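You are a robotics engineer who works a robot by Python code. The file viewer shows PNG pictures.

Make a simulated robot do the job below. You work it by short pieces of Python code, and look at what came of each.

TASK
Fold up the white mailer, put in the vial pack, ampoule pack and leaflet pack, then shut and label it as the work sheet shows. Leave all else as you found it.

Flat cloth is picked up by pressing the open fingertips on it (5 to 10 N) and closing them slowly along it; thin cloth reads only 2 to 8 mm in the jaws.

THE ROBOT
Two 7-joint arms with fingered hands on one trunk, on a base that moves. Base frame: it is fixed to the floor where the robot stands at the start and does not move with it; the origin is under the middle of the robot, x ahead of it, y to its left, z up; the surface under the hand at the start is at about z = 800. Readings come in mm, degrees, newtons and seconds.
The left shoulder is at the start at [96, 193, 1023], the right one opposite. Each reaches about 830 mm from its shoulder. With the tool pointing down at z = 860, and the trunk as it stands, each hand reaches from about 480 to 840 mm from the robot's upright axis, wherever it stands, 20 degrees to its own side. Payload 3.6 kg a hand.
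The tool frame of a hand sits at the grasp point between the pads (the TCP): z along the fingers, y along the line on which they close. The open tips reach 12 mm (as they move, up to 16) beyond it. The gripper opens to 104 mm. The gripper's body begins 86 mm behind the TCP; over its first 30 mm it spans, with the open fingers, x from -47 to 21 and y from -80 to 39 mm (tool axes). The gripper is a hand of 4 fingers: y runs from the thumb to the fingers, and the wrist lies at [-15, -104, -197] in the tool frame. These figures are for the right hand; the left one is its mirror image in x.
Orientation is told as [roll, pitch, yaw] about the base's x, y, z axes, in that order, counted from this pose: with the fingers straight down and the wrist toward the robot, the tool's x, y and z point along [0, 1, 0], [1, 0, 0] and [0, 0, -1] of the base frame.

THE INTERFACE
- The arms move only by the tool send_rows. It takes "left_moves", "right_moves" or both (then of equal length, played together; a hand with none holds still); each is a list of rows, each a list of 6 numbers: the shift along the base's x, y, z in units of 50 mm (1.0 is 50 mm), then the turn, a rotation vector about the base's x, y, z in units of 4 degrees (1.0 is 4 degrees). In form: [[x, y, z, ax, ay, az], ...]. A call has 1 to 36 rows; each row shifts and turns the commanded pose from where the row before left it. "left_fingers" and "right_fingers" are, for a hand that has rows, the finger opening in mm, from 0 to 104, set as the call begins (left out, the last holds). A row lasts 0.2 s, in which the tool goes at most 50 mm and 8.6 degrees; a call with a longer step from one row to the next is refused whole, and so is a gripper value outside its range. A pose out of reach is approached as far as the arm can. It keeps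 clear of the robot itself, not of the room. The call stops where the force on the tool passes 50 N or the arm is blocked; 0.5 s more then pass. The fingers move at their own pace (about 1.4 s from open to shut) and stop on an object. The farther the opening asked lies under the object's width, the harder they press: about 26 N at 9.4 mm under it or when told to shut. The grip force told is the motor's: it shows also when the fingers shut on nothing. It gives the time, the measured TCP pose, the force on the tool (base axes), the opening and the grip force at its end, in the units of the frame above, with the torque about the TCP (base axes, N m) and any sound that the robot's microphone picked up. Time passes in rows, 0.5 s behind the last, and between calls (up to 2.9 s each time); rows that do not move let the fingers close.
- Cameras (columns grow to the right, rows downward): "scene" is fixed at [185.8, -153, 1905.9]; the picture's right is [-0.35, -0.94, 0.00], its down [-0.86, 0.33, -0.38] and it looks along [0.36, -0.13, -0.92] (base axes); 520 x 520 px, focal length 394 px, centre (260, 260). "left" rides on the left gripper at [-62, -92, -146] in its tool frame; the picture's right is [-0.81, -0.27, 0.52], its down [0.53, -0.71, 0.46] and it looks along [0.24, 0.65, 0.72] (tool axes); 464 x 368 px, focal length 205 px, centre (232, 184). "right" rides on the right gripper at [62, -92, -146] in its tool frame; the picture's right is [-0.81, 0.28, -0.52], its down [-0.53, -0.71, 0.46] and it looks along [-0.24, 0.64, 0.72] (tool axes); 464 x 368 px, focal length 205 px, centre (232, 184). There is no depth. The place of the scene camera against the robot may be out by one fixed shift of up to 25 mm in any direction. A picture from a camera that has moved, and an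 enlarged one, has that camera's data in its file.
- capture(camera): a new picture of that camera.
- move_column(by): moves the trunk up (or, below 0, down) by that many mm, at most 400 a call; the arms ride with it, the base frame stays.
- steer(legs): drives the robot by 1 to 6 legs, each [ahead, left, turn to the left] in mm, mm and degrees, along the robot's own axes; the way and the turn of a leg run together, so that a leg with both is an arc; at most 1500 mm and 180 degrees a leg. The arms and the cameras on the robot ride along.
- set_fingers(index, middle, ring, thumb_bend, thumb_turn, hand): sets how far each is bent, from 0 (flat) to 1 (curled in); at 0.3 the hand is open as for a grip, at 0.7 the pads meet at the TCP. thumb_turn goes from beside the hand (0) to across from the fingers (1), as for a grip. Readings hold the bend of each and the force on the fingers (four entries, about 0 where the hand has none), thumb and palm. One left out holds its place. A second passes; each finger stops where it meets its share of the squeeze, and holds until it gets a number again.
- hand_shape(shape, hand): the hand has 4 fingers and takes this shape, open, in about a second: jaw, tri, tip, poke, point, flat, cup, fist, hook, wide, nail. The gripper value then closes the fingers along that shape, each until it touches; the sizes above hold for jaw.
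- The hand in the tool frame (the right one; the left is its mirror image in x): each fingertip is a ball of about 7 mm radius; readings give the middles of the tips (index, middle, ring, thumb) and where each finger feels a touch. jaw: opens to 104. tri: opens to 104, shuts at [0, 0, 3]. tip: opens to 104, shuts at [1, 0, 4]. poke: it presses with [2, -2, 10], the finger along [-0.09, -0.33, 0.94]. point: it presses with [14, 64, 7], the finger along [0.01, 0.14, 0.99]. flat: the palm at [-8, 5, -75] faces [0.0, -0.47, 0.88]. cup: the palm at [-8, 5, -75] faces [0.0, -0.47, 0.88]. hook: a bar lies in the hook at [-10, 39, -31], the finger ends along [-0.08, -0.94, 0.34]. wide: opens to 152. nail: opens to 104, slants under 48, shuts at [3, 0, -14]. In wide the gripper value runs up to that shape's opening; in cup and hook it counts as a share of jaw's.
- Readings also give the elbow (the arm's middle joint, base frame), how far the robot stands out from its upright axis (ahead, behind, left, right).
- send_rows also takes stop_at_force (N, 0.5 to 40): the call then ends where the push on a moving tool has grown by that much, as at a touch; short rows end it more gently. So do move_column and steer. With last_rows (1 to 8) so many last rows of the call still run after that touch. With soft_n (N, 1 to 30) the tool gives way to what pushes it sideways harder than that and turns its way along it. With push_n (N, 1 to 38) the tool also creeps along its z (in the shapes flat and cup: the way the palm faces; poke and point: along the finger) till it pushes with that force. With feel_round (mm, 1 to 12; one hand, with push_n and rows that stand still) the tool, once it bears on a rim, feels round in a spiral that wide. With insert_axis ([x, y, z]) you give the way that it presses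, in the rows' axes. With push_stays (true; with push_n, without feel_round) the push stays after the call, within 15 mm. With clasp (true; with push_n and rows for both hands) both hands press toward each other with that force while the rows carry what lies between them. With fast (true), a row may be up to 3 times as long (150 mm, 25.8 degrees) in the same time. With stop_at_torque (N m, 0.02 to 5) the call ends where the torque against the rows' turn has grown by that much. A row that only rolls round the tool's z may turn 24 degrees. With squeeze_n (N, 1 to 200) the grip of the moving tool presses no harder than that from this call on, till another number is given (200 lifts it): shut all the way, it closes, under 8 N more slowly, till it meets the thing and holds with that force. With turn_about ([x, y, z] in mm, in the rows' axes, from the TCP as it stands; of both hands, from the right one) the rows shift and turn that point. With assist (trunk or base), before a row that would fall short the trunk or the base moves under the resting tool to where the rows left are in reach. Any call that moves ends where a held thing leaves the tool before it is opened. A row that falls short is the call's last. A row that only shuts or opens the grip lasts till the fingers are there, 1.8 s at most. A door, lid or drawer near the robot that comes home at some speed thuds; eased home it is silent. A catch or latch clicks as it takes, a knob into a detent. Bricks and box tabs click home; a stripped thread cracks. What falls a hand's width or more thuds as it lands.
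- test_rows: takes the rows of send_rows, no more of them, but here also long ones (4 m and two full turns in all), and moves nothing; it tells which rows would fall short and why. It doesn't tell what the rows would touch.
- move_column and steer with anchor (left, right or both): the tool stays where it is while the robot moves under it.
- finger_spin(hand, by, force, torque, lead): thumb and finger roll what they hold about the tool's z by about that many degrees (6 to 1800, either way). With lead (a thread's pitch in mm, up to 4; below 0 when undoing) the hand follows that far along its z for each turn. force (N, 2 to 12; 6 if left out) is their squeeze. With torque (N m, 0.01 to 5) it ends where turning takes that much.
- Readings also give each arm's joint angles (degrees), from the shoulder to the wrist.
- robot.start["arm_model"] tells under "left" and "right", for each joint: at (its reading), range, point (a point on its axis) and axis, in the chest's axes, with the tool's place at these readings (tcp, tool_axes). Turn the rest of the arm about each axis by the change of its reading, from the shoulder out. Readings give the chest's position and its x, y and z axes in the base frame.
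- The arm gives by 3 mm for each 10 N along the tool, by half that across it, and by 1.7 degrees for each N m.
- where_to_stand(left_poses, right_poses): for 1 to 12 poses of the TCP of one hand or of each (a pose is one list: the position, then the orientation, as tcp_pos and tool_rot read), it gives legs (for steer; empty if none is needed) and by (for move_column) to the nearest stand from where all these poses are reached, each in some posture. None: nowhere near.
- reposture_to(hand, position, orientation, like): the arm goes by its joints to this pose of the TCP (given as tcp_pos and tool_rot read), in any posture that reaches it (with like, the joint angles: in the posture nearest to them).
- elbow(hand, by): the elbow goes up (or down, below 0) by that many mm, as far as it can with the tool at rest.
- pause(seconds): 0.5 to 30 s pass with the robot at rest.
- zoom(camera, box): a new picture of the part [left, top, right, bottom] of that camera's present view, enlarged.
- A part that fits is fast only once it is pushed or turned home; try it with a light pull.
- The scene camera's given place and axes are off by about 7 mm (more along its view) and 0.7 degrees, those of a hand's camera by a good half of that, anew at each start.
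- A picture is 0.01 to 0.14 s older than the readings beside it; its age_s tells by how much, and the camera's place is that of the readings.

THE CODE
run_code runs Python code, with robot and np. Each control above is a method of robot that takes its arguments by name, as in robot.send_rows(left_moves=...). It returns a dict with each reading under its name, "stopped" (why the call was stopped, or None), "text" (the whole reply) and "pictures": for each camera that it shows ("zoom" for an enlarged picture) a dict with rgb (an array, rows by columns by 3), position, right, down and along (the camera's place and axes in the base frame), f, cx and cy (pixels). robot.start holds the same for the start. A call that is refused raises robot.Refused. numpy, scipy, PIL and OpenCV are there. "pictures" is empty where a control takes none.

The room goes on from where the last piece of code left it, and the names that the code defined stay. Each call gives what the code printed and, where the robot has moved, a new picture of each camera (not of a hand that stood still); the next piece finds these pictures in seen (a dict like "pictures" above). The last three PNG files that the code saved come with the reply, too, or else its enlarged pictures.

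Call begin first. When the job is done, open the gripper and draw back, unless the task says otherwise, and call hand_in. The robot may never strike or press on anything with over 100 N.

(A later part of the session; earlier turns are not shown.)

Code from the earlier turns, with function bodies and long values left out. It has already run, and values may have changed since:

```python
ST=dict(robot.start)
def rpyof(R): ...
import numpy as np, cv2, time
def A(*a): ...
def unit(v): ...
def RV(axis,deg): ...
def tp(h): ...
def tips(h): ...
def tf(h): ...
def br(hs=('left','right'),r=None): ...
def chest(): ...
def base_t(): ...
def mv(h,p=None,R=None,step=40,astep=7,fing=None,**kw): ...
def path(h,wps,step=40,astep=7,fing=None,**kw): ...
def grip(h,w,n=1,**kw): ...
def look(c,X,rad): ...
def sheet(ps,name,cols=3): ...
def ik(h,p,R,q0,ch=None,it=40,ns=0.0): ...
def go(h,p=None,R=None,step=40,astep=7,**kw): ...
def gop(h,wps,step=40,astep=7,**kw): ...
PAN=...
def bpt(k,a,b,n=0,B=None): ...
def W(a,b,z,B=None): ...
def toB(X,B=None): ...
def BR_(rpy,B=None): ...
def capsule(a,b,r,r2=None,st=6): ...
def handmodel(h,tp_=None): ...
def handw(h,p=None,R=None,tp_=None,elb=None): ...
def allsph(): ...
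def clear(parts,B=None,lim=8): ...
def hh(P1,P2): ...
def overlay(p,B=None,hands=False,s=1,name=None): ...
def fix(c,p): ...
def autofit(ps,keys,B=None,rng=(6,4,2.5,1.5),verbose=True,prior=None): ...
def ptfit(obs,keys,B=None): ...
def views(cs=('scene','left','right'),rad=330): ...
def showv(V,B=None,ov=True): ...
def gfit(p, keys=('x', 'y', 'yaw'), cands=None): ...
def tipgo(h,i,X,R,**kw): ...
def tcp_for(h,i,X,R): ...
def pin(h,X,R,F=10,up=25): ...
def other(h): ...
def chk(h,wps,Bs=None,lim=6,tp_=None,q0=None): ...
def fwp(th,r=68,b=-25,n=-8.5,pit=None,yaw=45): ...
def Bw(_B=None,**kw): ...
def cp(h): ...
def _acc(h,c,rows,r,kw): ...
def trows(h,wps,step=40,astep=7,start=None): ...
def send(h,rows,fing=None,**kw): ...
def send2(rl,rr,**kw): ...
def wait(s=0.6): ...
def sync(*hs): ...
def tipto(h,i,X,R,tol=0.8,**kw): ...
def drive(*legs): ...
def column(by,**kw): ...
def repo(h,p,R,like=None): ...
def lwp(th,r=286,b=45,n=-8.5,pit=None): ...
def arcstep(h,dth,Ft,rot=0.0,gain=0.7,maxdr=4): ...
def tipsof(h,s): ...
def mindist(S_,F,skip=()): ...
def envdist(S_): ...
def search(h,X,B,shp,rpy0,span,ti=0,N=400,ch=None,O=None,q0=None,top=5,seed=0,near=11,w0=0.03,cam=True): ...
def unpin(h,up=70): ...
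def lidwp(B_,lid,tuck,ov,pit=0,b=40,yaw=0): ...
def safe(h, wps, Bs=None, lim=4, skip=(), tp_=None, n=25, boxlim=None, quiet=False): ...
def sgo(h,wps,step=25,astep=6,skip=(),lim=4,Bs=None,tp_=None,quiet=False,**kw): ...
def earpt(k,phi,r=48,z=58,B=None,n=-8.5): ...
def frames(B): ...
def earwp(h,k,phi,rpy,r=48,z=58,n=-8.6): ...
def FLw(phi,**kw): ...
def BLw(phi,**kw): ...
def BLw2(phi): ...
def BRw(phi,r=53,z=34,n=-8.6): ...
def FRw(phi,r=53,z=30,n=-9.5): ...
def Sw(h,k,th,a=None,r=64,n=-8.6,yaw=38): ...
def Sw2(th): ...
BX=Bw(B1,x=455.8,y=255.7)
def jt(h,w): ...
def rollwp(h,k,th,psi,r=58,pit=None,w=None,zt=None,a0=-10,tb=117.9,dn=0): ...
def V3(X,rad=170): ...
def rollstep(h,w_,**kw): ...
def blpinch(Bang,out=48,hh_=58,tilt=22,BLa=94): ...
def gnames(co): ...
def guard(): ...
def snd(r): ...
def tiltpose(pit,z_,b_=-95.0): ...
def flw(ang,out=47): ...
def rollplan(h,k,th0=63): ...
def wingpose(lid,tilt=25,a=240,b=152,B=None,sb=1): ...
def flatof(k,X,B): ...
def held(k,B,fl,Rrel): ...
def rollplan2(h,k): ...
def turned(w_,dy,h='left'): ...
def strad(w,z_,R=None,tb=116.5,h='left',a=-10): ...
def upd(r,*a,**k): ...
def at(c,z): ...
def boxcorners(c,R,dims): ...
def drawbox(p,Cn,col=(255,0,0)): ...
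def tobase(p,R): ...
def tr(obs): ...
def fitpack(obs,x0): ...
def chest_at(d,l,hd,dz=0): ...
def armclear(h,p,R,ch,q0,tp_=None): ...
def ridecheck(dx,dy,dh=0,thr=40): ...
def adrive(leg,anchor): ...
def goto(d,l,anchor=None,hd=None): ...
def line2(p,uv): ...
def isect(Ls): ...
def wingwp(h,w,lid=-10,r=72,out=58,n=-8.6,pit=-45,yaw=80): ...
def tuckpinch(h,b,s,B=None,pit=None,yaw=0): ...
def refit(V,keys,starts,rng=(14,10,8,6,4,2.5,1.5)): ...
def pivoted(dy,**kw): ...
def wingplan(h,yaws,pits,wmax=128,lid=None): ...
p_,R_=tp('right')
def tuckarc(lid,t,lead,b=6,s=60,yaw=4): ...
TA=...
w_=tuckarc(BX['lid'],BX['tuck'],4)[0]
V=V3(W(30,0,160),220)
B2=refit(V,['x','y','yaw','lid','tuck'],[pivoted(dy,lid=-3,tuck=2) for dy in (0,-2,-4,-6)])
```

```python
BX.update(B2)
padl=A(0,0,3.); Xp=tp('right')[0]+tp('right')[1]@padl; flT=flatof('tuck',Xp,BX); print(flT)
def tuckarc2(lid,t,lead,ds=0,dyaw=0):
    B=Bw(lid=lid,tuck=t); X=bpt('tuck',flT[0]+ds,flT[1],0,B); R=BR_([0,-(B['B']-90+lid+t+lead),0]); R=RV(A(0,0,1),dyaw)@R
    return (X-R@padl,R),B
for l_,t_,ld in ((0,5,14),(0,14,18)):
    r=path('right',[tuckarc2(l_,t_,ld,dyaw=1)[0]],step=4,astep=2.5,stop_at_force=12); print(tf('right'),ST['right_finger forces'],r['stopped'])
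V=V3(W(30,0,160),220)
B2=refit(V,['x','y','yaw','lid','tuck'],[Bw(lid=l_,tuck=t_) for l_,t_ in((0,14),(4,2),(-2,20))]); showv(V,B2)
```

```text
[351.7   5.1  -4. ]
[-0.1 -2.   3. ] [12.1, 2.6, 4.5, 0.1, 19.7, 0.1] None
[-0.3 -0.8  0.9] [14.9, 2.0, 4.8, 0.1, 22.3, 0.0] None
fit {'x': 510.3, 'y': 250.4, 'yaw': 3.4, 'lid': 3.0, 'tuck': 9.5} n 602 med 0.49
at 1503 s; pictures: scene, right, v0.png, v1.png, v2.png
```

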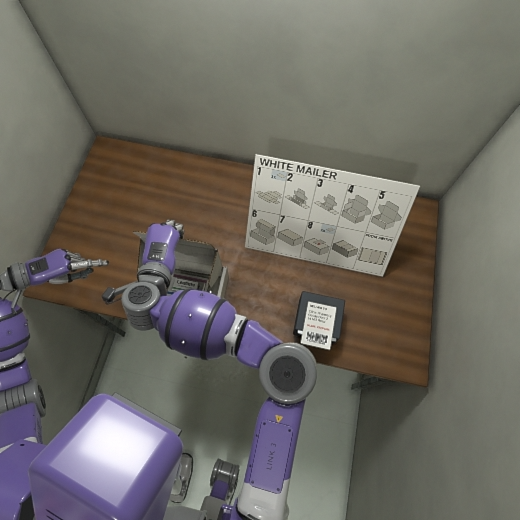

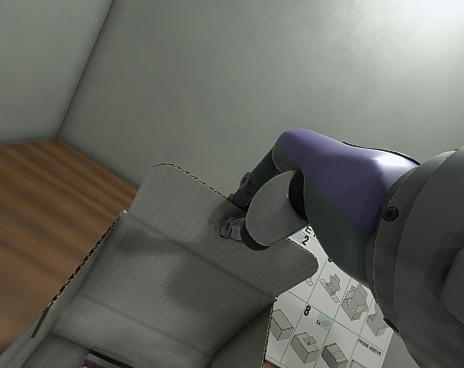

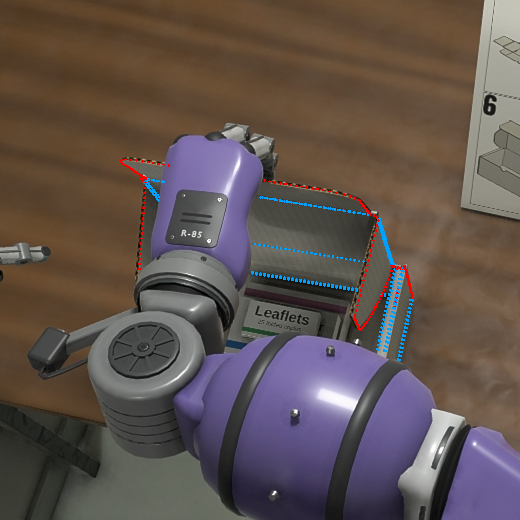

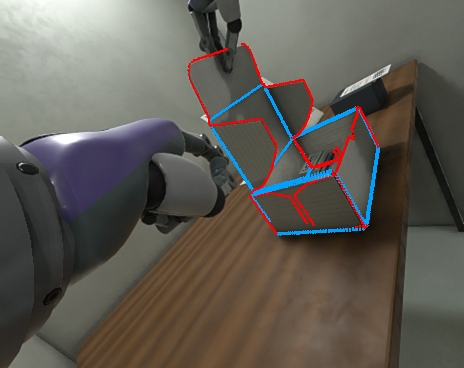

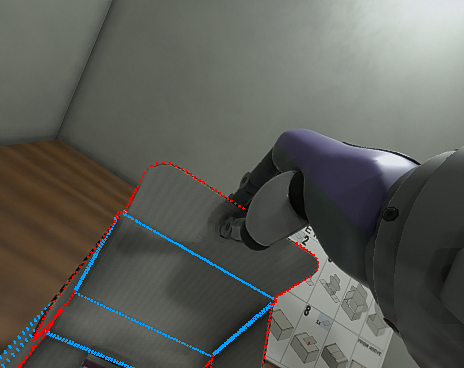

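```python
BX.update({k:B2[k] for k in ['x','y','yaw']})
for l_,t_,ld in ((0,26,16),(-1,38,12),(-2,50,8),(-3,65,3)):
    w_=tuckarc2(l_,t_,ld,dyaw=2.5)[0]
    r=gop('right',[w_],step=4,astep=2.5,stop_at_force=12); print(t_,tf('right'),ST['right_finger forces'],r['stopped'],ST['right_joint angles'])
    if r['stopped']: break
V=V3(W(30,0,160),220)
B2=refit(V,['x','y','yaw','lid','tuck'],[Bw(lid=l_,tuck=t_) for l_,t_ in((-3,65),(2,52),(8,40))]); showv(V,B2)
print(flatof('tuck',tp('right')[0]+tp('right')[1]@padl,B2))
```

```text
26 [-0.1  0.4 -0.2] [15.1, 1.3, 3.9, 0.1, 20.6, 0.1] None [132.4, 7.7, -100.3, 100.1, 20.3, -82.9, 99.2]
38 [-1.9 -0.8  4.9] [15.8, 2.3, 4.2, 0.1, 21.7, 0.0] None [130.2, 7.0, -104.3, 103.1, 10.3, -87.5, 104.8]
50 [-1.7  0.2  2.7] [16.2, 2.3, 4.4, 0.0, 21.5, 0.0] None [127.9, 6.0, -108.2, 104.5, 0.8, -92.2, 108.7]
65 [-3.1 -2.3  5.7] [14.9, 2.4, 5.2, 0.0, 18.8, 0.1] None [125.2, 4.0, -113.6, 103.9, -10.7, -98.2, 112.7]
fit {'x': 536.3, 'y': 247.8, 'yaw': -1.0, 'lid': 11.5, 'tuck': 45.3} n 650 med 0.38
[350.7   8.5   0.5]
at 1510 s; pictures: scene, right, v0.png, v1.png, v2.png
```

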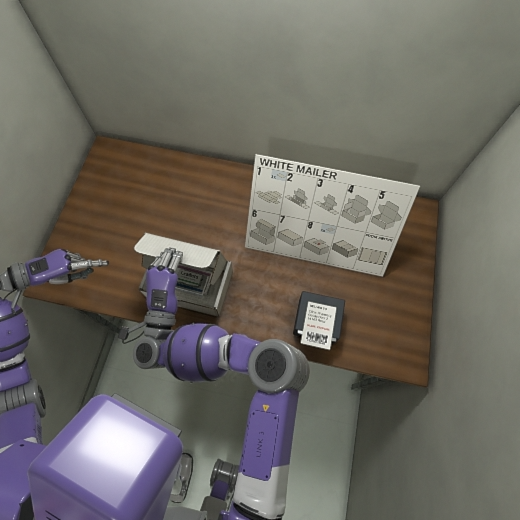

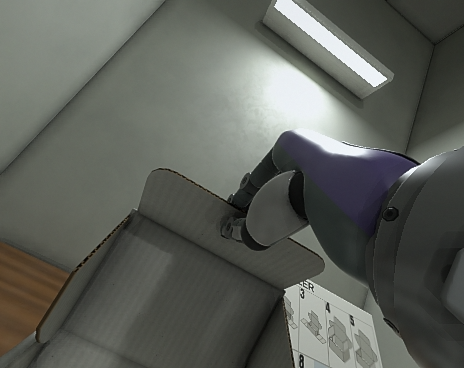

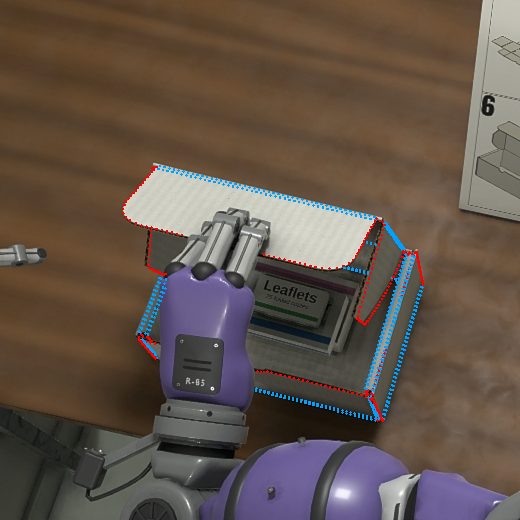

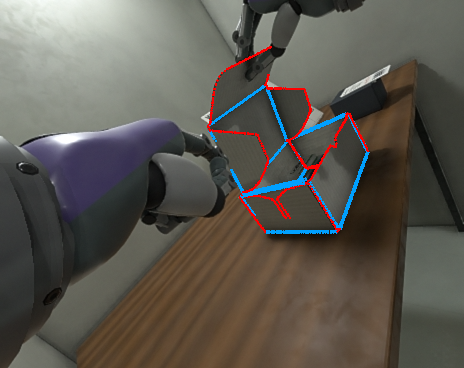

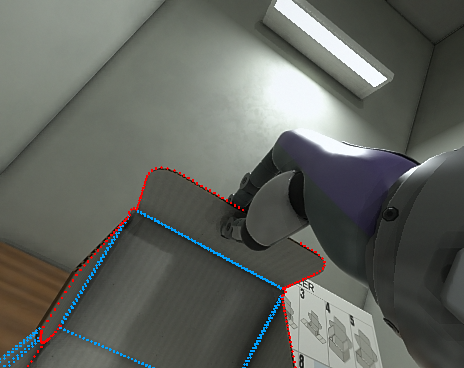

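```python
BX.update(B2)
def spinepose(h,a,z,pit=-18,yaw=65,b=106.8):
    sb=1 if h=='left' else -1; R=BR_([0,pit,-sb*yaw]); t=np.array(ST[h+'_fingertips'])[0]; return W(a,sb*b,z)-R@t,R
print(ST['left_fingertips'])
r=sgo('left',[spinepose('left',-25,135,b=135),spinepose('left',-25,112)],lim=2,step=15); br('left'); print(toB(tips('left'))[0])
sync('left'); r=mv('left',*spinepose('left',-25,104),step=4); print(toB(tips('left'))[0])
r=mv('left',*spinepose('left',-25,88),step=2,stop_at_force=4); print(r['stopped'],toB(tips('left'))[0],tf('left'))
sheet([look('left',W(-25,106,90),40),look('scene',W(-25,106,90),50),look('right',W(-25,106,90),60)],'s.png',3)
```

```text
[[-13.1, 62.9, -0.3], [10.2, -6.5, -56.5], [25.4, -9.5, -63.0], [-18.0, 30.6, -26.8]]
left near: {'index-box': (9, 1)} q_end [ 67  36  -3  75  85 -91 -62]
t=1512.1 stopped=None
  !left joints allow a turn about the tool's z of: [110.0, -130.0]
  !stops so far: 1, the hardest at 51 N
 l p=[499.2 416.  894.6] rpy=[  0.1 -18.3 -66. ] F=[-0.6 -0.7 -0.2] w=0.0 g=0.1 elb=[186. 501. 947.] ff=[0.0, 0.0, 0.0, 0.0, 0.1, 0.0] q=[ 67  33   3  76  80 -95 -62]
[-26.8 107.9 112.7]
[-23.7 106.6 104.2]
stopped in row 9 (left hand): the force on the tool changed by as much as was asked; the commanded pose now lies on the row's line, as far along as the tool got [-23.3 106.   95.5] [-0.4 -0.7  3. ]
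at 1516 s; pictures: scene, left, s.png
```

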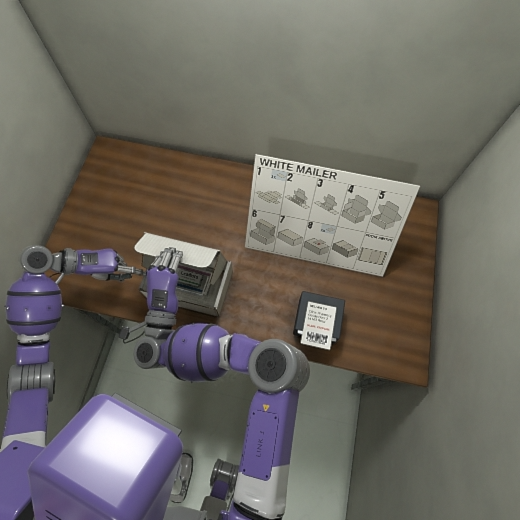

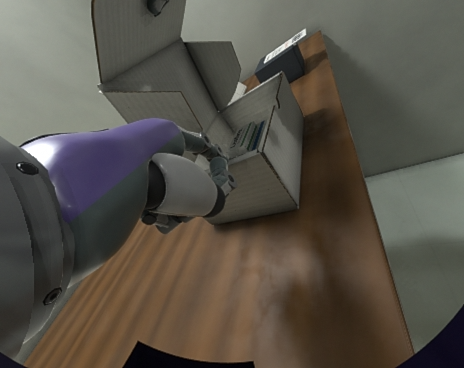

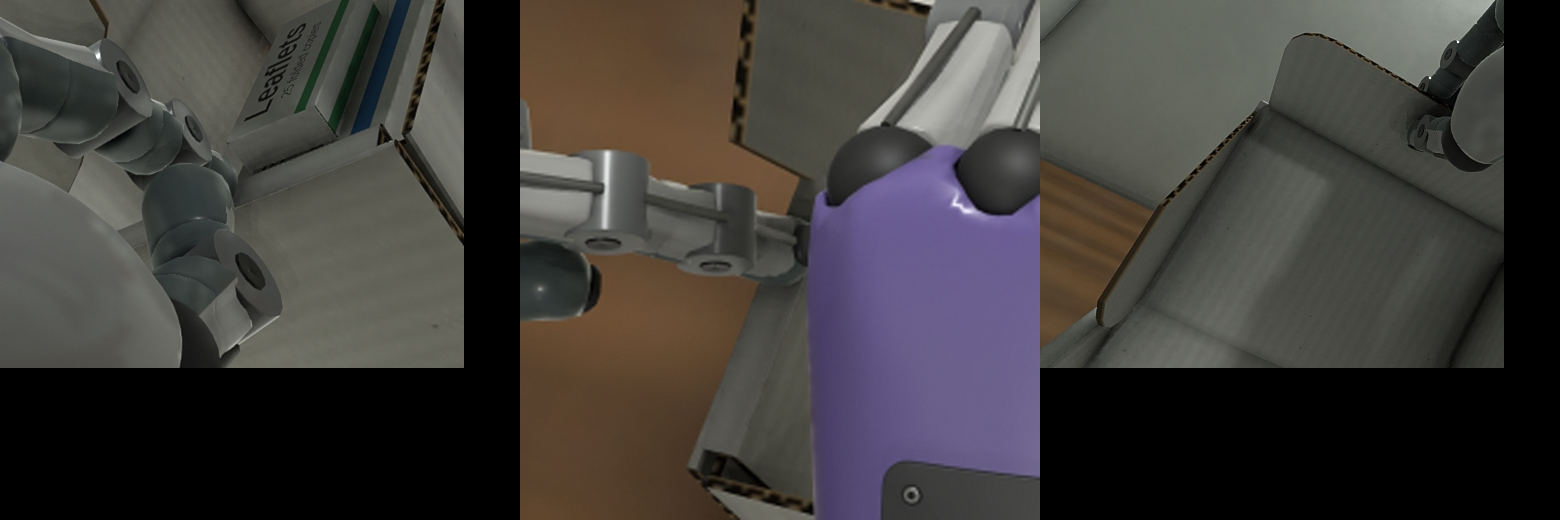

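```python
for i in range(4):
    r=send('left',[[0,0,-2.5/50,0,0,0],[0.]*6,[0.]*6]); print(tf('left'),toB(tips('left'))[0])
    if tf('left')[2]>12: break
sync('left')
Xp=tp('right')[0]+tp('right')[1]@padl; flT=flatof('tuck',Xp,BX)
for l_,t_,ld in ((8,58,3),(4,72,-2),(0,86,-8),(-3,97,-13)):
    w_=tuckarc2(l_,t_,ld,dyaw=5)[0]
    r=gop('right',[w_],step=4,astep=2.5,stop_at_force=12); print(t_,tf('right'),ST['right_finger forces'],r['stopped'],ST['right_joint angles'],'L',tf('left'))
    if r['stopped']: break
V=V3(W(30,0,160),220)
B2=refit(V,['x','y','yaw','lid','tuck'],[Bw(lid=l_,tuck=t_) for l_,t_ in((-3,97),(2,88),(8,75))]); showv(V,B2)
print(flatof('tuck',tp('right')[0]+tp('right')[1]@padl,B2))
```

```text
[-0.4  0.2  4.1] [-24.  105.3  94.6]
[0.8 1.4 8.4] [-23.9 104.5  94.1]
[0.1 1.5 9.4] [-23.7 105.   93.7]
[-0.7  1.  12.2] [-23.8 106.4  93.7]
58 [-2.6  2.   4.8] [16.2, 3.3, 2.0, 0.0, 18.0, 0.0] None [120.5, 2.9, -113.6, 100.8, -18.0, -101.1, 111.4] L [ 0.3  1.  13.1]
72 [-2.2  2.6  5.2] [16.2, 3.4, 1.9, 0.0, 17.6, 0.1] None [116.3, 3.1, -113.3, 97.1, -26.8, -100.8, 110.7] L [ 0.2  0.1 12.7]
86 [-1.3  2.1  5.3] [16.6, 3.7, 1.1, 0.1, 17.1, 0.0] None [108.6, 4.1, -109.6, 92.0, -37.9, -97.0, 108.5] L [ 0.6  0.2 13.5]
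97 [-1.7  1.6  4.4] [17.0, 3.9, 1.0, 0.0, 17.4, 0.0] None [104.9, 3.7, -108.4, 87.4, -43.9, -95.4, 109.4] L [ 0.5 -0.2 12.9]
fit {'x': 538.0, 'y': 247.4, 'yaw': -0.6, 'lid': -1.0, 'tuck': 92.5} n 623 med 0.51
[350.5   7.8   0.4]
at 1524 s; pictures: scene, right, left, v0.png, v1.png, v2.png
```

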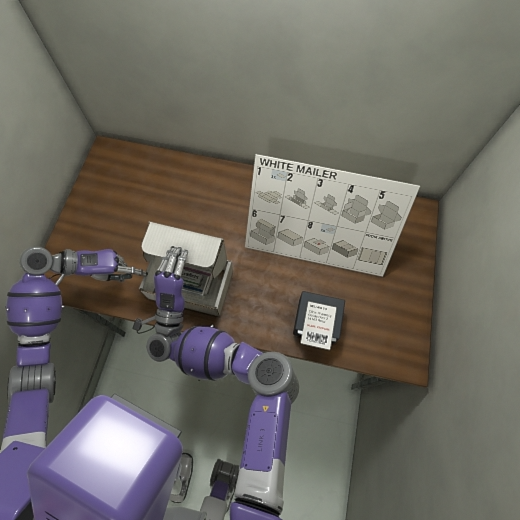

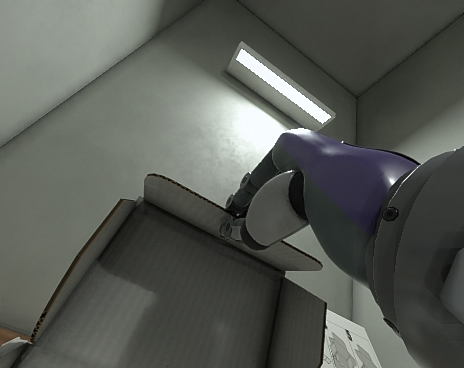

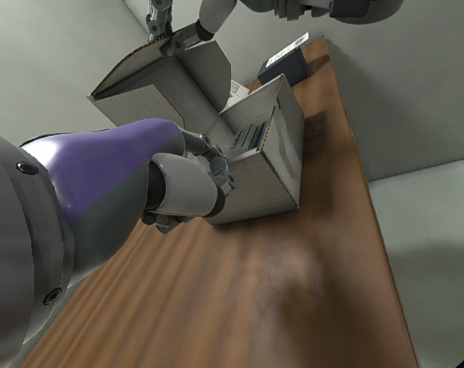

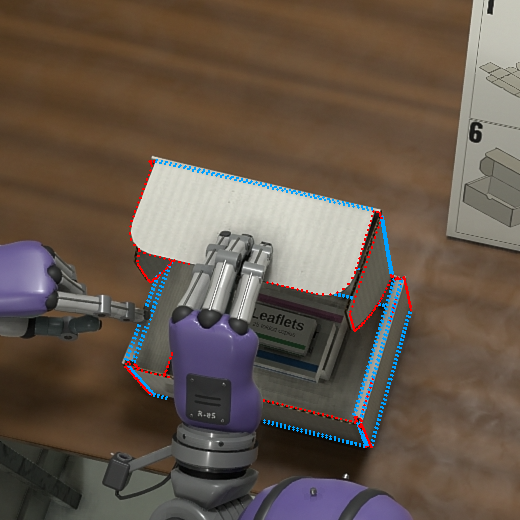

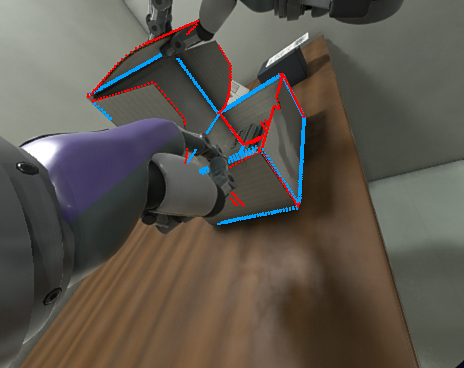

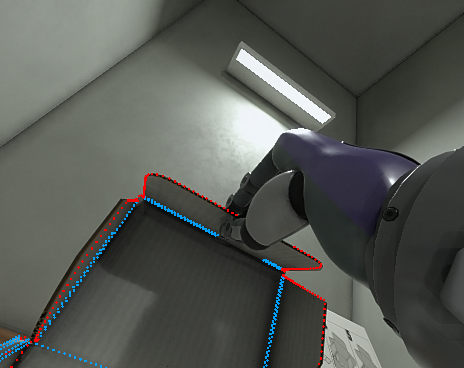

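```python
import inspect
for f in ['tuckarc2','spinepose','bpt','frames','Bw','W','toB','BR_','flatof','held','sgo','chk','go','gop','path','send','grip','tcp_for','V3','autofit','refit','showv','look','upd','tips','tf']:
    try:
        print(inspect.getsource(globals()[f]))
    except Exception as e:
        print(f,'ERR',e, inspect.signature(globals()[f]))
print(BX); print(B2)
br('left'); br('right')
```

```text
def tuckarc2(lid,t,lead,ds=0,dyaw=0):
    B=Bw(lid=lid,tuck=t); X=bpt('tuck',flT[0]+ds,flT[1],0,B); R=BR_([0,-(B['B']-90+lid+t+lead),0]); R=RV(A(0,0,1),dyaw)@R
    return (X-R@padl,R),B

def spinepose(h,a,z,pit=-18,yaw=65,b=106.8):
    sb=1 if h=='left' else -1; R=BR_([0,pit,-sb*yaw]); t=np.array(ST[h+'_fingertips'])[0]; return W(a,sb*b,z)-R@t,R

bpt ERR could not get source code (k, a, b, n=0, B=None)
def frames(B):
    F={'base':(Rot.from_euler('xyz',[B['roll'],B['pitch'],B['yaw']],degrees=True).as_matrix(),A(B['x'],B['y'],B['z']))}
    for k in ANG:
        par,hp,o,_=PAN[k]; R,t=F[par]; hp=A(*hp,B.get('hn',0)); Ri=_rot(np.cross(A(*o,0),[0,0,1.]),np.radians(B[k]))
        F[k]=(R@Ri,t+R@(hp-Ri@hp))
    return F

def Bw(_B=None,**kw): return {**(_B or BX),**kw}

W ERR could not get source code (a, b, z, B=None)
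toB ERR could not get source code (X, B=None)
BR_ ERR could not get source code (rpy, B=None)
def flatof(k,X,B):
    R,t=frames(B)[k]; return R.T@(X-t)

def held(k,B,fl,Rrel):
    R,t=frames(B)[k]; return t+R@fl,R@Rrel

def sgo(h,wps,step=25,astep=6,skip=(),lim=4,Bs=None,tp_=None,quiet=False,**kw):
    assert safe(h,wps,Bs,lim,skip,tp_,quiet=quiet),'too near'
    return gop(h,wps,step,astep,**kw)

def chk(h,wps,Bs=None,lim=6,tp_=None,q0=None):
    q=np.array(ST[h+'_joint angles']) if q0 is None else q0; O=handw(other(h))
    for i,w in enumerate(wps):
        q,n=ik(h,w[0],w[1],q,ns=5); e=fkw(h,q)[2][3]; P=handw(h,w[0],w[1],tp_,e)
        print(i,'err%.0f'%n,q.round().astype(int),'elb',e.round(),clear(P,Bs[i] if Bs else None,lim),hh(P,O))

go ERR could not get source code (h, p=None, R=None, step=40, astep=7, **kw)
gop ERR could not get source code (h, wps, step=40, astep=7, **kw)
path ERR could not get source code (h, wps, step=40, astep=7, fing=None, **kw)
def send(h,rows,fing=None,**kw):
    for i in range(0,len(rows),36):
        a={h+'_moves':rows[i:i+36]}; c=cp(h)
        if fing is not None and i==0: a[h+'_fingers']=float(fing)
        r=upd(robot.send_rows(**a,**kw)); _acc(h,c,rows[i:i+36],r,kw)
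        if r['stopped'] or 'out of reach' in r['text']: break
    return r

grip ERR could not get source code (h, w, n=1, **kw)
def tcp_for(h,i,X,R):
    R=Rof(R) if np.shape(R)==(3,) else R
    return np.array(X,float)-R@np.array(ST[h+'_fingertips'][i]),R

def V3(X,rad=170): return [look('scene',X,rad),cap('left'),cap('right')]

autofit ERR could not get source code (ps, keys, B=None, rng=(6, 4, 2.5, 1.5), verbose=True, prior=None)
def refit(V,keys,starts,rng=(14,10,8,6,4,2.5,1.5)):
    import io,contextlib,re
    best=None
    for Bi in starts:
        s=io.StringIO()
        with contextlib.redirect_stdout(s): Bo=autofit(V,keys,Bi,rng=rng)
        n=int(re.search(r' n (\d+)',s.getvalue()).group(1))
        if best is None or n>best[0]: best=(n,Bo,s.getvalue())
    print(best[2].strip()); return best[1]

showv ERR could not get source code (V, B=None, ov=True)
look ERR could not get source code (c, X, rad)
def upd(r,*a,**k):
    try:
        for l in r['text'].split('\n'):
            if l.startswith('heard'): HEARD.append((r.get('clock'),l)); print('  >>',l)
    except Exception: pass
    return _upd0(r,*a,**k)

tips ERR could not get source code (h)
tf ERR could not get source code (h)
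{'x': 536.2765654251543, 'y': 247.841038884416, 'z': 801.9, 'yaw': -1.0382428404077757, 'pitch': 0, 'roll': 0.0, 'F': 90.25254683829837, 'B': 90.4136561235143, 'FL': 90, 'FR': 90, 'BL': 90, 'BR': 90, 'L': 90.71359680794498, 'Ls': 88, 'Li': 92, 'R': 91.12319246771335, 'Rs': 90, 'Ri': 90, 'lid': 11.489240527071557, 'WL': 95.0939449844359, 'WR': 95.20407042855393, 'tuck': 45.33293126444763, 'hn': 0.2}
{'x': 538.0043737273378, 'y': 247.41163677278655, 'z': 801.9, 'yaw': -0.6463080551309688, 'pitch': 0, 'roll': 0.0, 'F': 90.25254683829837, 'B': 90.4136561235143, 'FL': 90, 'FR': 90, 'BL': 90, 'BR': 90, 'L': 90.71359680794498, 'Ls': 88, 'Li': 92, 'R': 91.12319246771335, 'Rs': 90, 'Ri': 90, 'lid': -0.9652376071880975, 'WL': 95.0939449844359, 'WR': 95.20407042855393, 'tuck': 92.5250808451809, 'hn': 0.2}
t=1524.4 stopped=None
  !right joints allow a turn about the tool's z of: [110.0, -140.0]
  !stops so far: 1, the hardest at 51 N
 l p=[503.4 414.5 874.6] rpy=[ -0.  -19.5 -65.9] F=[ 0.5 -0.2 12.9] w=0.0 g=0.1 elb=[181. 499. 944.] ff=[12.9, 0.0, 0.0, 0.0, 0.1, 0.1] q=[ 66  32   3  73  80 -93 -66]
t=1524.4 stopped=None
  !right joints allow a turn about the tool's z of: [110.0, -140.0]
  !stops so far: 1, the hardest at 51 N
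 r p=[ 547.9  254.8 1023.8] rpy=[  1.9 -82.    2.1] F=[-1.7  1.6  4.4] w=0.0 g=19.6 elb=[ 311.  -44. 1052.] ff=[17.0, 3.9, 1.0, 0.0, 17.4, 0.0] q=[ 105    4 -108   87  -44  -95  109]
at 1524 s; pictures: none, as the robot has not moved
```

```python
BX.update(B2)
V=V3(W(40,0,150),190)
showv(V,BX)
print(PAN)
print(flT,padl)
print(tips('right'),tips('left'))
```

```text
{'base': (None, None, None, [(69.5, 109), (-69.5, 109), (-69.5, -109), (69.5, -109)]), 'F': ('base', (-69.5, 0), (-1, 0), [(-69.5, 105.5), (-157, 105.5), (-157, 11), (-150, 8), (-146.5, 0), (-150, -8), (-157, -11), (-157, -105.5), (-69.5, -105.5)]), 'B': ('base', (69.5, 0), (1, 0), [(69.5, 105.5), (158, 105.5), (158, -105.5), (69.5, -105.5)]), 'FL': ('F', (0, 105.5), (0, 1), [(-72, 105.5), (-72, 166), (-76, 170.5), (-139.5, 170.5), (-152.5, 145), (-155.5, 105.5)]), 'FR': ('F', (0, -105.5), (0, -1), [(-155.5, -105.5), (-152.5, -145), (-139.5, -170.5), (-76, -170.5), (-72, -166), (-72, -105.5)]), 'BL': ('B', (0, 105.5), (0, 1), [(72, 105.5), (72, 166), (76, 170.5), (139.5, 170.5), (152.5, 145), (155.5, 105.5)]), 'BR': ('B', (0, -105.5), (0, -1), [(155.5, -105.5), (152.5, -145), (139.5, -170.5), (76, -170.5), (72, -166), (72, -105.5)]), 'L': ('base', (0, 109), (0, 1), [(69.5, 109), (70.5, 114), (70.5, 197.5), (-70.5, 197.5), (-70.5, 114), (-69.5, 109)]), 'Ls': ('L', (0, 197.5), (0, 1), [(66.5, 197.5), (66.5, 204), (-66.5, 204), (-66.5, 197.5)]), 'Li': ('Ls', (0, 204), (0, 1), [(66.5, 204), (63.5, 290), (50, 290), (48, 293), (25, 293), (23.5, 290), (-23.5, 290), (-25, 293), (-48, 293), (-50, 290), (-63.5, 290), (-66.5, 204)]), 'R': ('base', (0, -109), (0, -1), [(-69.5, -109), (-70.5, -114), (-70.5, -197.5), (70.5, -197.5), (70.5, -114), (69.5, -109)]), 'Rs': ('R', (0, -197.5), (0, -1), [(-66.5, -197.5), (-66.5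, -204), (66.5, -204), (66.5, -197.5)]), 'Ri': ('Rs', (0, -204), (0, -1), [(-66.5, -204), (-63.5, -290), (-50, -290), (-48, -293), (-25, -293), (-23.5, -290), (23.5, -290), (25, -293), (48, -293), (50, -290), (63.5, -290), (66.5, -204)]), 'lid': ('B', (158, 0), (1, 0), [(158, 97.5), (293, 98), (293, -98), (158, -97.5)]), 'WL': ('lid', (0, 97.5), (0, 1), [(286, 97.5), (258.5, 176.5), (217, 176.5), (200, 163), (186, 150), (175, 137), (166, 123), (162, 111), (160.5, 97.5)]), 'WR': ('lid', (0, -97.5), (0, -1), [(160.5, -97.5), (162, -111), (166, -123), (175, -137), (186, -150), (200, -163), (217, -176.5), (258.5, -176.5), (286, -97.5)]), 'tuck': ('lid', (293, 0), (1, 0), [(293, 93), (351, 93), (362, 90), (370, 82), (373, 71), (373, -71), (370, -82), (362, -90), (351, -93), (293, -93)])}
[349.1   7.5  -0.1] [0. 0. 3.]
[[ 552.1  261.1 1026.2]
 [ 552.6  243.9 1026.9]
 [ 550.3  228.3 1027.5]
 [ 549.5  256.  1014.7]] [[515.4 354.7 895.3]
 [502.5 441.4 925.7]
 [514.3 452.2 930.8]
 [495.  389.  910.1]]
at 1524 s; pictures: v0.png, v1.png, v2.png
```

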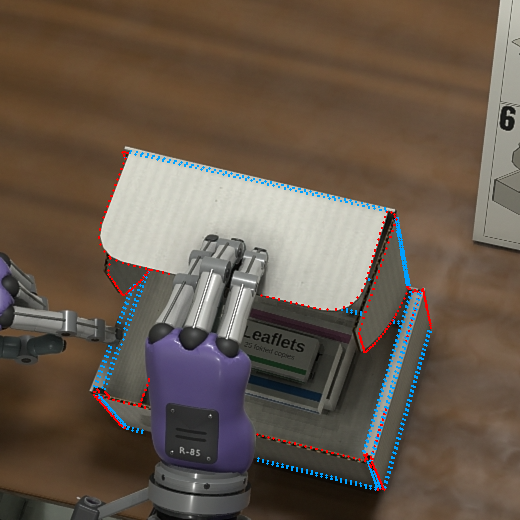

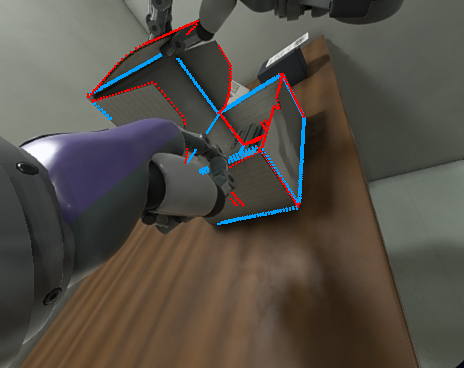

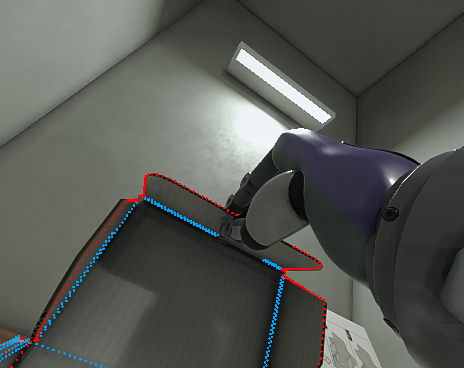

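```python
steps=[(-3,101,-15),(-3,105,-17.5),(-3,109,-20)]
o=[tuckarc2(*s,dyaw=5) for s in steps]
wps=[x[0] for x in o]; Bs=[x[1] for x in o]
print(cp('right')[0].round(1),[w[0].round(1) for w in wps],[rpyof(w[1]).round(1) for w in wps])
chk('right',wps,Bs)
```

```text
[ 552.5  254.8 1021.8] [array([ 554.6,  254.5, 1017.8]), array([ 555.3,  254.5, 1013.9]), array([ 556.2,  254.4, 1010. ])] [array([  0. , -83.4,   4.4]), array([ -0. , -84.9,   4.4]), array([  0. , -86.4,   4.4])]
0 err0 [ 102    4 -107   84  -48  -93  110] elb [ 303.  -44. 1037.] {'index-tuck': -5.8, 'middle-tuck': -5.1, 'ring-tuck': -4.2, 'thumb-tuck': -0.4} (104, 'thumb', 'index')
1 err0 [  99    4 -105   82  -53  -91  110] elb [ 298.  -44. 1024.] {'index-tuck': -5.8, 'middle-tuck': -5.2, 'ring-tuck': -4.3, 'thumb-tuck': -0.5} (102, 'thumb', 'index')
2 err0 [  97    4 -103   80  -56  -90  111] elb [ 293.  -43. 1013.] {'index-tuck': -5.9, 'middle-tuck': -5.4, 'ring-tuck': -4.4, 'thumb-tuck': -0.7} (99, 'thumb', 'index')
at 1524 s; pictures: none, as the robot has not moved
```

```python
for w in wps:
    r=gop('right',[w],step=5,astep=2); br('right')
br('left')
V=V3(W(40,0,150),190)
B3=refit(V,['x','y','yaw','lid','tuck'],[Bw(tuck=t,lid=l) for t in (98,103,108) for l in (-2,3)])
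showv(V,B3)
```

```text
t=1525.2 stopped=None
  !right joints allow a turn about the tool's z of: [110.0, -140.0]
  !stops so far: 1, the hardest at 51 N
 r p=[ 549.8  252.  1020.4] rpy=[  2.3 -84.    2.3] F=[-1.7  2.   4.2] w=0.0 g=19.6 elb=[ 308.  -42. 1048.] ff=[16.8, 4.1, 1.2, 0.0, 17.7, 0.0] q=[ 104    3 -109   85  -46  -95  111]
t=1525.8 stopped=None
  !right joints allow a turn about the tool's z of: [100.0, -150.0]
  !stops so far: 1, the hardest at 51 N
 r p=[ 549.4  254.6 1017.1] rpy=[  0.1 -85.6   4.4] F=[-0.9  1.1  5.1] w=0.0 g=20.3 elb=[ 307.  -38. 1042.] ff=[17.6, 4.3, 1.1, 0.0, 18.0, 0.1] q=[ 104    3 -110   83  -48  -96  112]
t=1526.5 stopped=None
  !right joints allow a turn about the tool's z of: [100.0, -160.0]
  !stops so far: 1, the hardest at 51 N
 r p=[ 551.5  254.  1013.6] rpy=[  4.4 -87.1   0.2] F=[-1.1  0.7  5. ] w=0.0 g=20.3 elb=[ 306.  -37. 1034.] ff=[18.1, 4.6, 1.5, 0.0, 18.6, 0.0] q=[ 102    2 -110   81  -51  -95  113]
t=1526.5 stopped=None
  !right joints allow a turn about the tool's z of: [100.0, -160.0]
  !stops so far: 1, the hardest at 51 N
 l p=[503.3 414.6 874.7] rpy=[ -0.  -19.5 -65.9] F=[ 0.  -1.3 12.7] w=0.0 g=0.0 elb=[181. 499. 944.] ff=[13.0, 0.0, 0.0, 0.0, 0.1, 0.0] q=[ 66  32   3  73  80 -93 -66]
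fit {'x': 538.3, 'y': 247.8, 'yaw': -0.5, 'lid': -1.8, 'tuck': 103.7} n 672 med 0.6
at 1526 s; pictures: scene, right, v0.png, v1.png, v2.png
```

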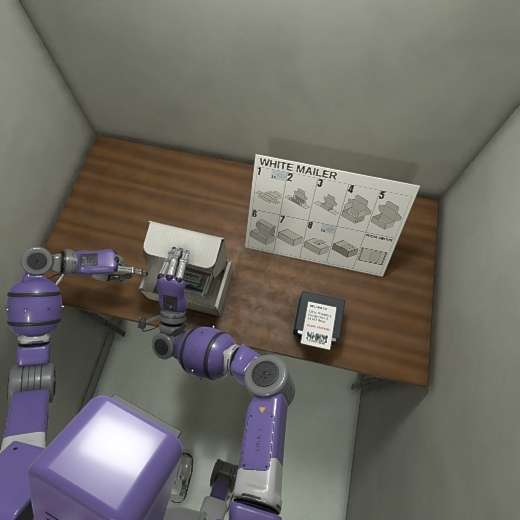

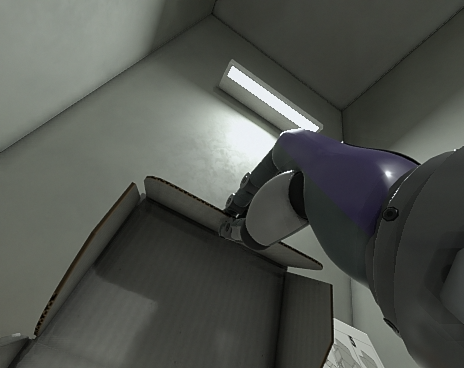

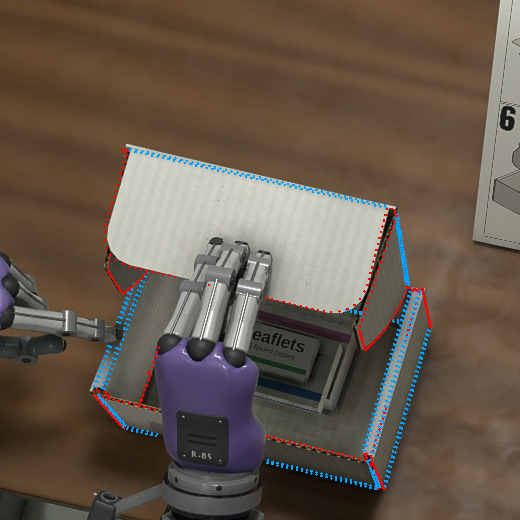

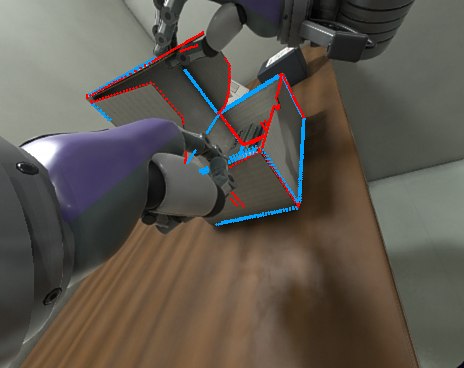

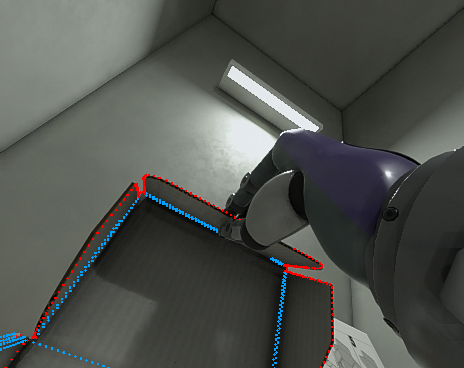

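```python
BX.update(B3)
for s in [(-1,98,-13),(0,88,-8),(0,80,-4)]:
    w,B=tuckarc2(*s,dyaw=4)
    r=gop('right',[w],step=6,astep=2.5); br('right')
V=V3(W(40,0,150),190)
B3=refit(V,['x','y','yaw','lid','tuck'],[Bw(tuck=t,lid=l) for t in (75,80,85) for l in (-2,3)])
showv(V,B3)
```

```text
t=1527.2 stopped=None
  !right joints allow a turn about the tool's z of: [100.0, -140.0]
  !stops so far: 1, the hardest at 51 N
 r p=[ 546.   254.2 1018.2] rpy=[  0.7 -85.2   3. ] F=[ 0.  -0.2  2.4] w=0.0 g=20.1 elb=[ 304.  -41. 1039.] ff=[16.8, 2.8, 0.8, 0.0, 17.8, 0.0] q=[ 102    3 -108   84  -49  -96  110]
t=1527.9 stopped=None
  !right joints allow a turn about the tool's z of: [110.0, -140.0]
  !stops so far: 1, the hardest at 51 N
 r p=[ 543.1  254.6 1028.3] rpy=[  1.7 -80.8   2. ] F=[-0.1 -1.4  1.3] w=0.0 g=20.0 elb=[ 310.  -46. 1042.] ff=[15.9, 2.6, 0.7, 0.1, 17.3, 0.0] q=[ 104    4 -105   89  -45  -94  106]
t=1529.3 stopped=None
  !right joints allow a turn about the tool's z of: [110.0, -130.0]
  !stops so far: 1, the hardest at 51 N
 r p=[ 547.7  255.3 1035.8] rpy=[  1.1 -77.    2.3] F=[-0.3 -2.   2.5] w=0.0 g=20.0 elb=[ 307.  -53. 1050.] ff=[14.9, 3.0, 0.7, 0.1, 17.1, 0.0] q=[ 105    5 -103   92  -40  -93  103]
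fit {'x': 539.1, 'y': 248.7, 'yaw': -0.9, 'lid': 0.6, 'tuck': 79.9} n 663 med 0.4
at 1529 s; pictures: scene, right, v0.png, v1.png, v2.png
```

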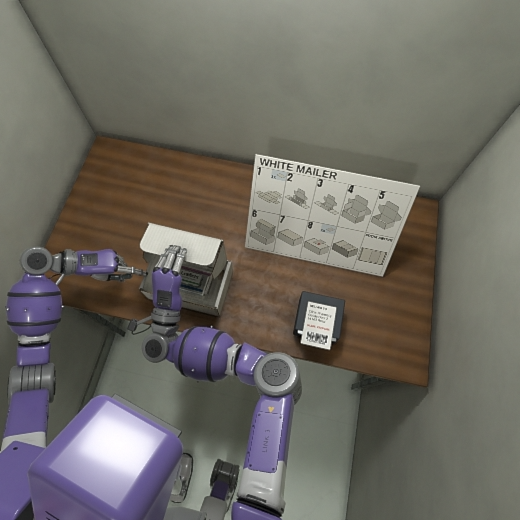

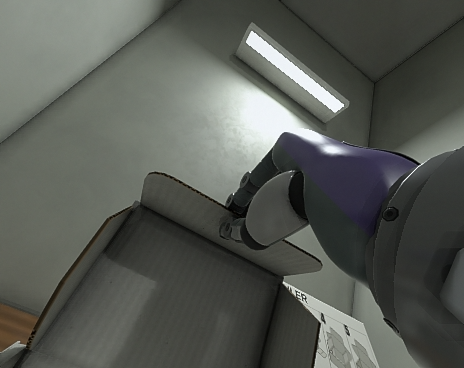

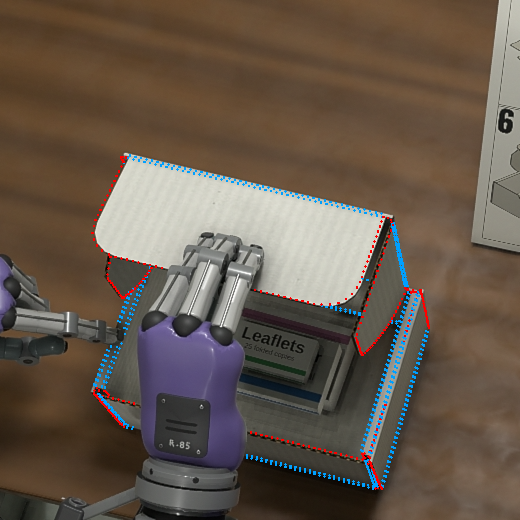

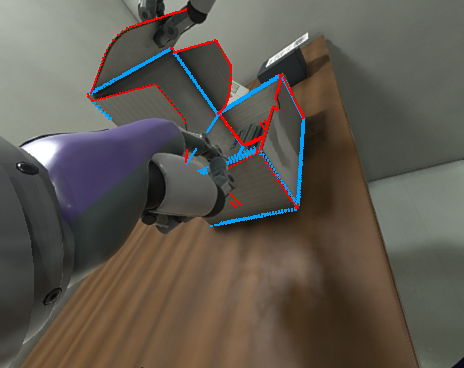

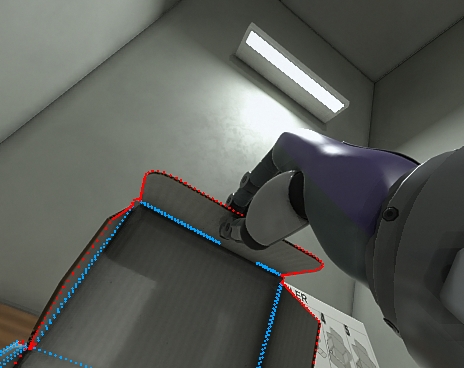

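```python
BX.update(B3)
r=grip('right',56,4,squeeze_n=200); br('right'); print(tips('right').round(1))
V=V3(W(40,0,150),190)
B3=refit(V,['x','y','yaw','lid','tuck'],[Bw(tuck=t,lid=l) for t in (62,68,75,80) for l in (-2,3)])
showv(V,B3)
```

```text
t=1531.7 stopped=None
  !right joints allow a turn about the tool's z of: [110.0, -130.0]
  !stops so far: 1, the hardest at 51 N
 r p=[ 545.9  255.8 1036.8] rpy=[  1.  -76.9   2.6] F=[0.4 0.6 0.2] w=54.4 g=0.0 elb=[ 310.  -51. 1052.] ff=[0.1, 0.0, 0.0, 0.0, 0.1, 0.0] q=[ 105    5 -103   92  -40  -93  103]
[[ 557.3  262.  1070.5]
 [ 557.8  244.7 1070.3]
 [ 554.9  228.8 1070.4]
 [ 540.7  256.2 1001.1]]
fit {'x': 538.8, 'y': 248.1, 'yaw': -1.1, 'lid': 0.8, 'tuck': 69.1} n 646 med 0.49
at 1532 s; pictures: scene, right, v0.png, v1.png, v2.png
```

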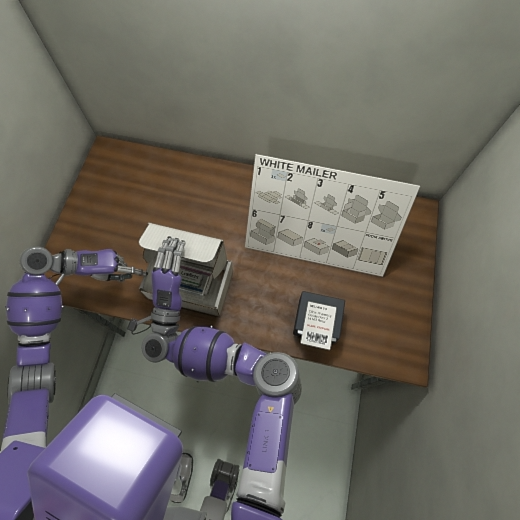

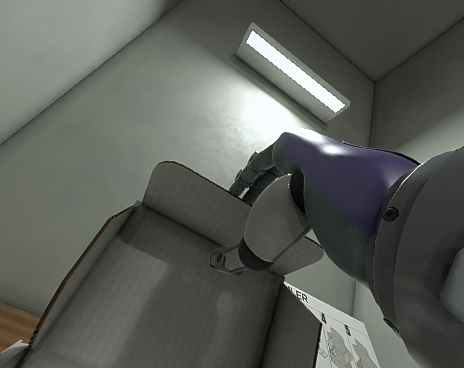

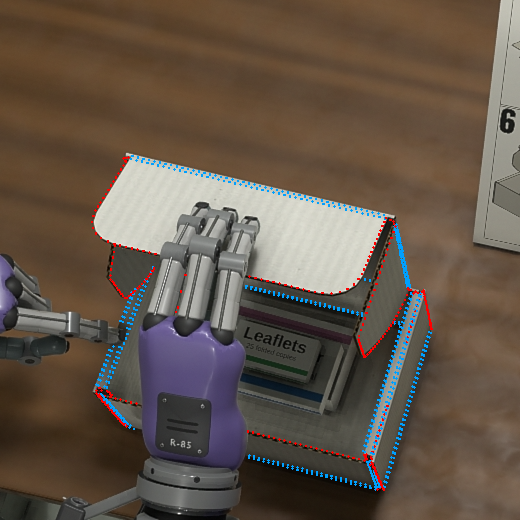

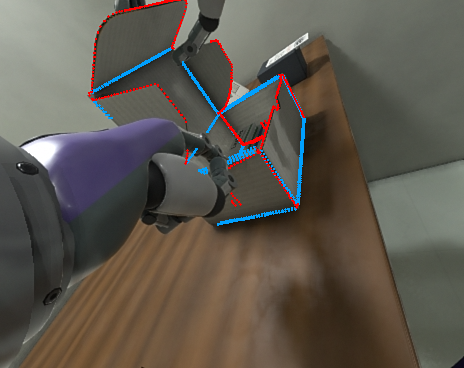

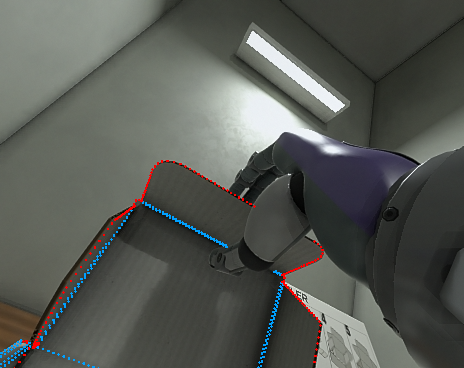

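```python
BX.update(B3)
p,R=cp('right')
u=unit(bpt('tuck',373,0,0)-bpt('tuck',293,0,0))
r=sgo('right',[(p+30*u,R),(p+62*u,R)],lim=2)
br('right')
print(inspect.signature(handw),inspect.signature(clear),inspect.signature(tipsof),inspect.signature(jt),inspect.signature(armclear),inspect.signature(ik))
for w in (104,90,76,62,50): print(w,np.array(jt('right',w)).round(1).tolist())
print(np.array(ST['right_fingertips']))
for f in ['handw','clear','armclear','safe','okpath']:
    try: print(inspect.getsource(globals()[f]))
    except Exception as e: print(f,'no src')
```

```text
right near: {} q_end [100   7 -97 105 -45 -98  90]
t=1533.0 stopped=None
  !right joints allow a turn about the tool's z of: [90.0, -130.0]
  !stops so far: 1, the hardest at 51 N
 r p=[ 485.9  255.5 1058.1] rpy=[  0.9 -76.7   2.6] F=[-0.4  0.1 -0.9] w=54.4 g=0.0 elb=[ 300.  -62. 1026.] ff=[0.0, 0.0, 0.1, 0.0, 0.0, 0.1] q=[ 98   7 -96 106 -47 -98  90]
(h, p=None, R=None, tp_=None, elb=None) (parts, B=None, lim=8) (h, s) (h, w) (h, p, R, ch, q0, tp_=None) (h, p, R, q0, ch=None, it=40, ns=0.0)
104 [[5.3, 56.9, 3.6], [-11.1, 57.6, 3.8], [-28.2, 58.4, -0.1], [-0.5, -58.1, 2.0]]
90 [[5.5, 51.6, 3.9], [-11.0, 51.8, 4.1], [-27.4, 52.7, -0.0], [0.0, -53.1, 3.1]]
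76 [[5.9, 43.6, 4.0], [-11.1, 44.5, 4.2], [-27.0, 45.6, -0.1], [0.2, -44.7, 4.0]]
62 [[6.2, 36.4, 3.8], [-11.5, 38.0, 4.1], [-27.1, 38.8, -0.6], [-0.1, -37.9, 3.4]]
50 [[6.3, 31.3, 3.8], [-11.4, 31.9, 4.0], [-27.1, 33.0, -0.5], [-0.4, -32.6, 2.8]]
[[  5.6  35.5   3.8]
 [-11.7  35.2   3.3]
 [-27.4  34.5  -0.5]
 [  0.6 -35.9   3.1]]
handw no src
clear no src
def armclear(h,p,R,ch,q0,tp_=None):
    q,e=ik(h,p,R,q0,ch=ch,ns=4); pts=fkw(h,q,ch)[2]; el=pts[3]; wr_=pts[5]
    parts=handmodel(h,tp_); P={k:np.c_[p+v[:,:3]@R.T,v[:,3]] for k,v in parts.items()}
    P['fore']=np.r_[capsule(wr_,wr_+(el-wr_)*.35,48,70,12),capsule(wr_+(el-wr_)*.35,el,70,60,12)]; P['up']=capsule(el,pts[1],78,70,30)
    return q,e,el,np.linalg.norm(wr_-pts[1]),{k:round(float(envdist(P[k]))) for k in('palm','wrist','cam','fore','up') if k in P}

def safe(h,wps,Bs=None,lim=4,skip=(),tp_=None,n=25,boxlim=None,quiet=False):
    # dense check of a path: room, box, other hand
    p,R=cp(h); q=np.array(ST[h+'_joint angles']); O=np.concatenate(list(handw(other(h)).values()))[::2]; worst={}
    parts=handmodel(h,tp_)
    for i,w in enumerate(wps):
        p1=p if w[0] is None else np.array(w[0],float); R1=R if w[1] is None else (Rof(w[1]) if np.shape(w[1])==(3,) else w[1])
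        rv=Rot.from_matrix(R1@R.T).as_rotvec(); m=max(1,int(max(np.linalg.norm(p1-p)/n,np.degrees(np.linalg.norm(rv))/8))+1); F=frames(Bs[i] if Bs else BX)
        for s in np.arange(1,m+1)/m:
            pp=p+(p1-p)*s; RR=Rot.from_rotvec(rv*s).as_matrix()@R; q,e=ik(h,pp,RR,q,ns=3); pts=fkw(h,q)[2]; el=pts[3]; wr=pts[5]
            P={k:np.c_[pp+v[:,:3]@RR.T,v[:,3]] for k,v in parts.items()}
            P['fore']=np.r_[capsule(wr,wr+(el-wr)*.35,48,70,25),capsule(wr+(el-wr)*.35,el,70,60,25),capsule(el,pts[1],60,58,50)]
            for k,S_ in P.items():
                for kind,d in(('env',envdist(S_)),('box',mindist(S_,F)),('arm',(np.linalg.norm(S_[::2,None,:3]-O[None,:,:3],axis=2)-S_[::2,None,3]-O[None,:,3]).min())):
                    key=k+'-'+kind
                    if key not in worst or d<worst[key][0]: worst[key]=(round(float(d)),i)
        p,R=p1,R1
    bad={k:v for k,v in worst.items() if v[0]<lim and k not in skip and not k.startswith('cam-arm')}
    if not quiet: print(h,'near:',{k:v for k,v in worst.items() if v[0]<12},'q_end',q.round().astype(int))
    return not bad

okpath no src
at 1533 s; pictures: scene, right
```

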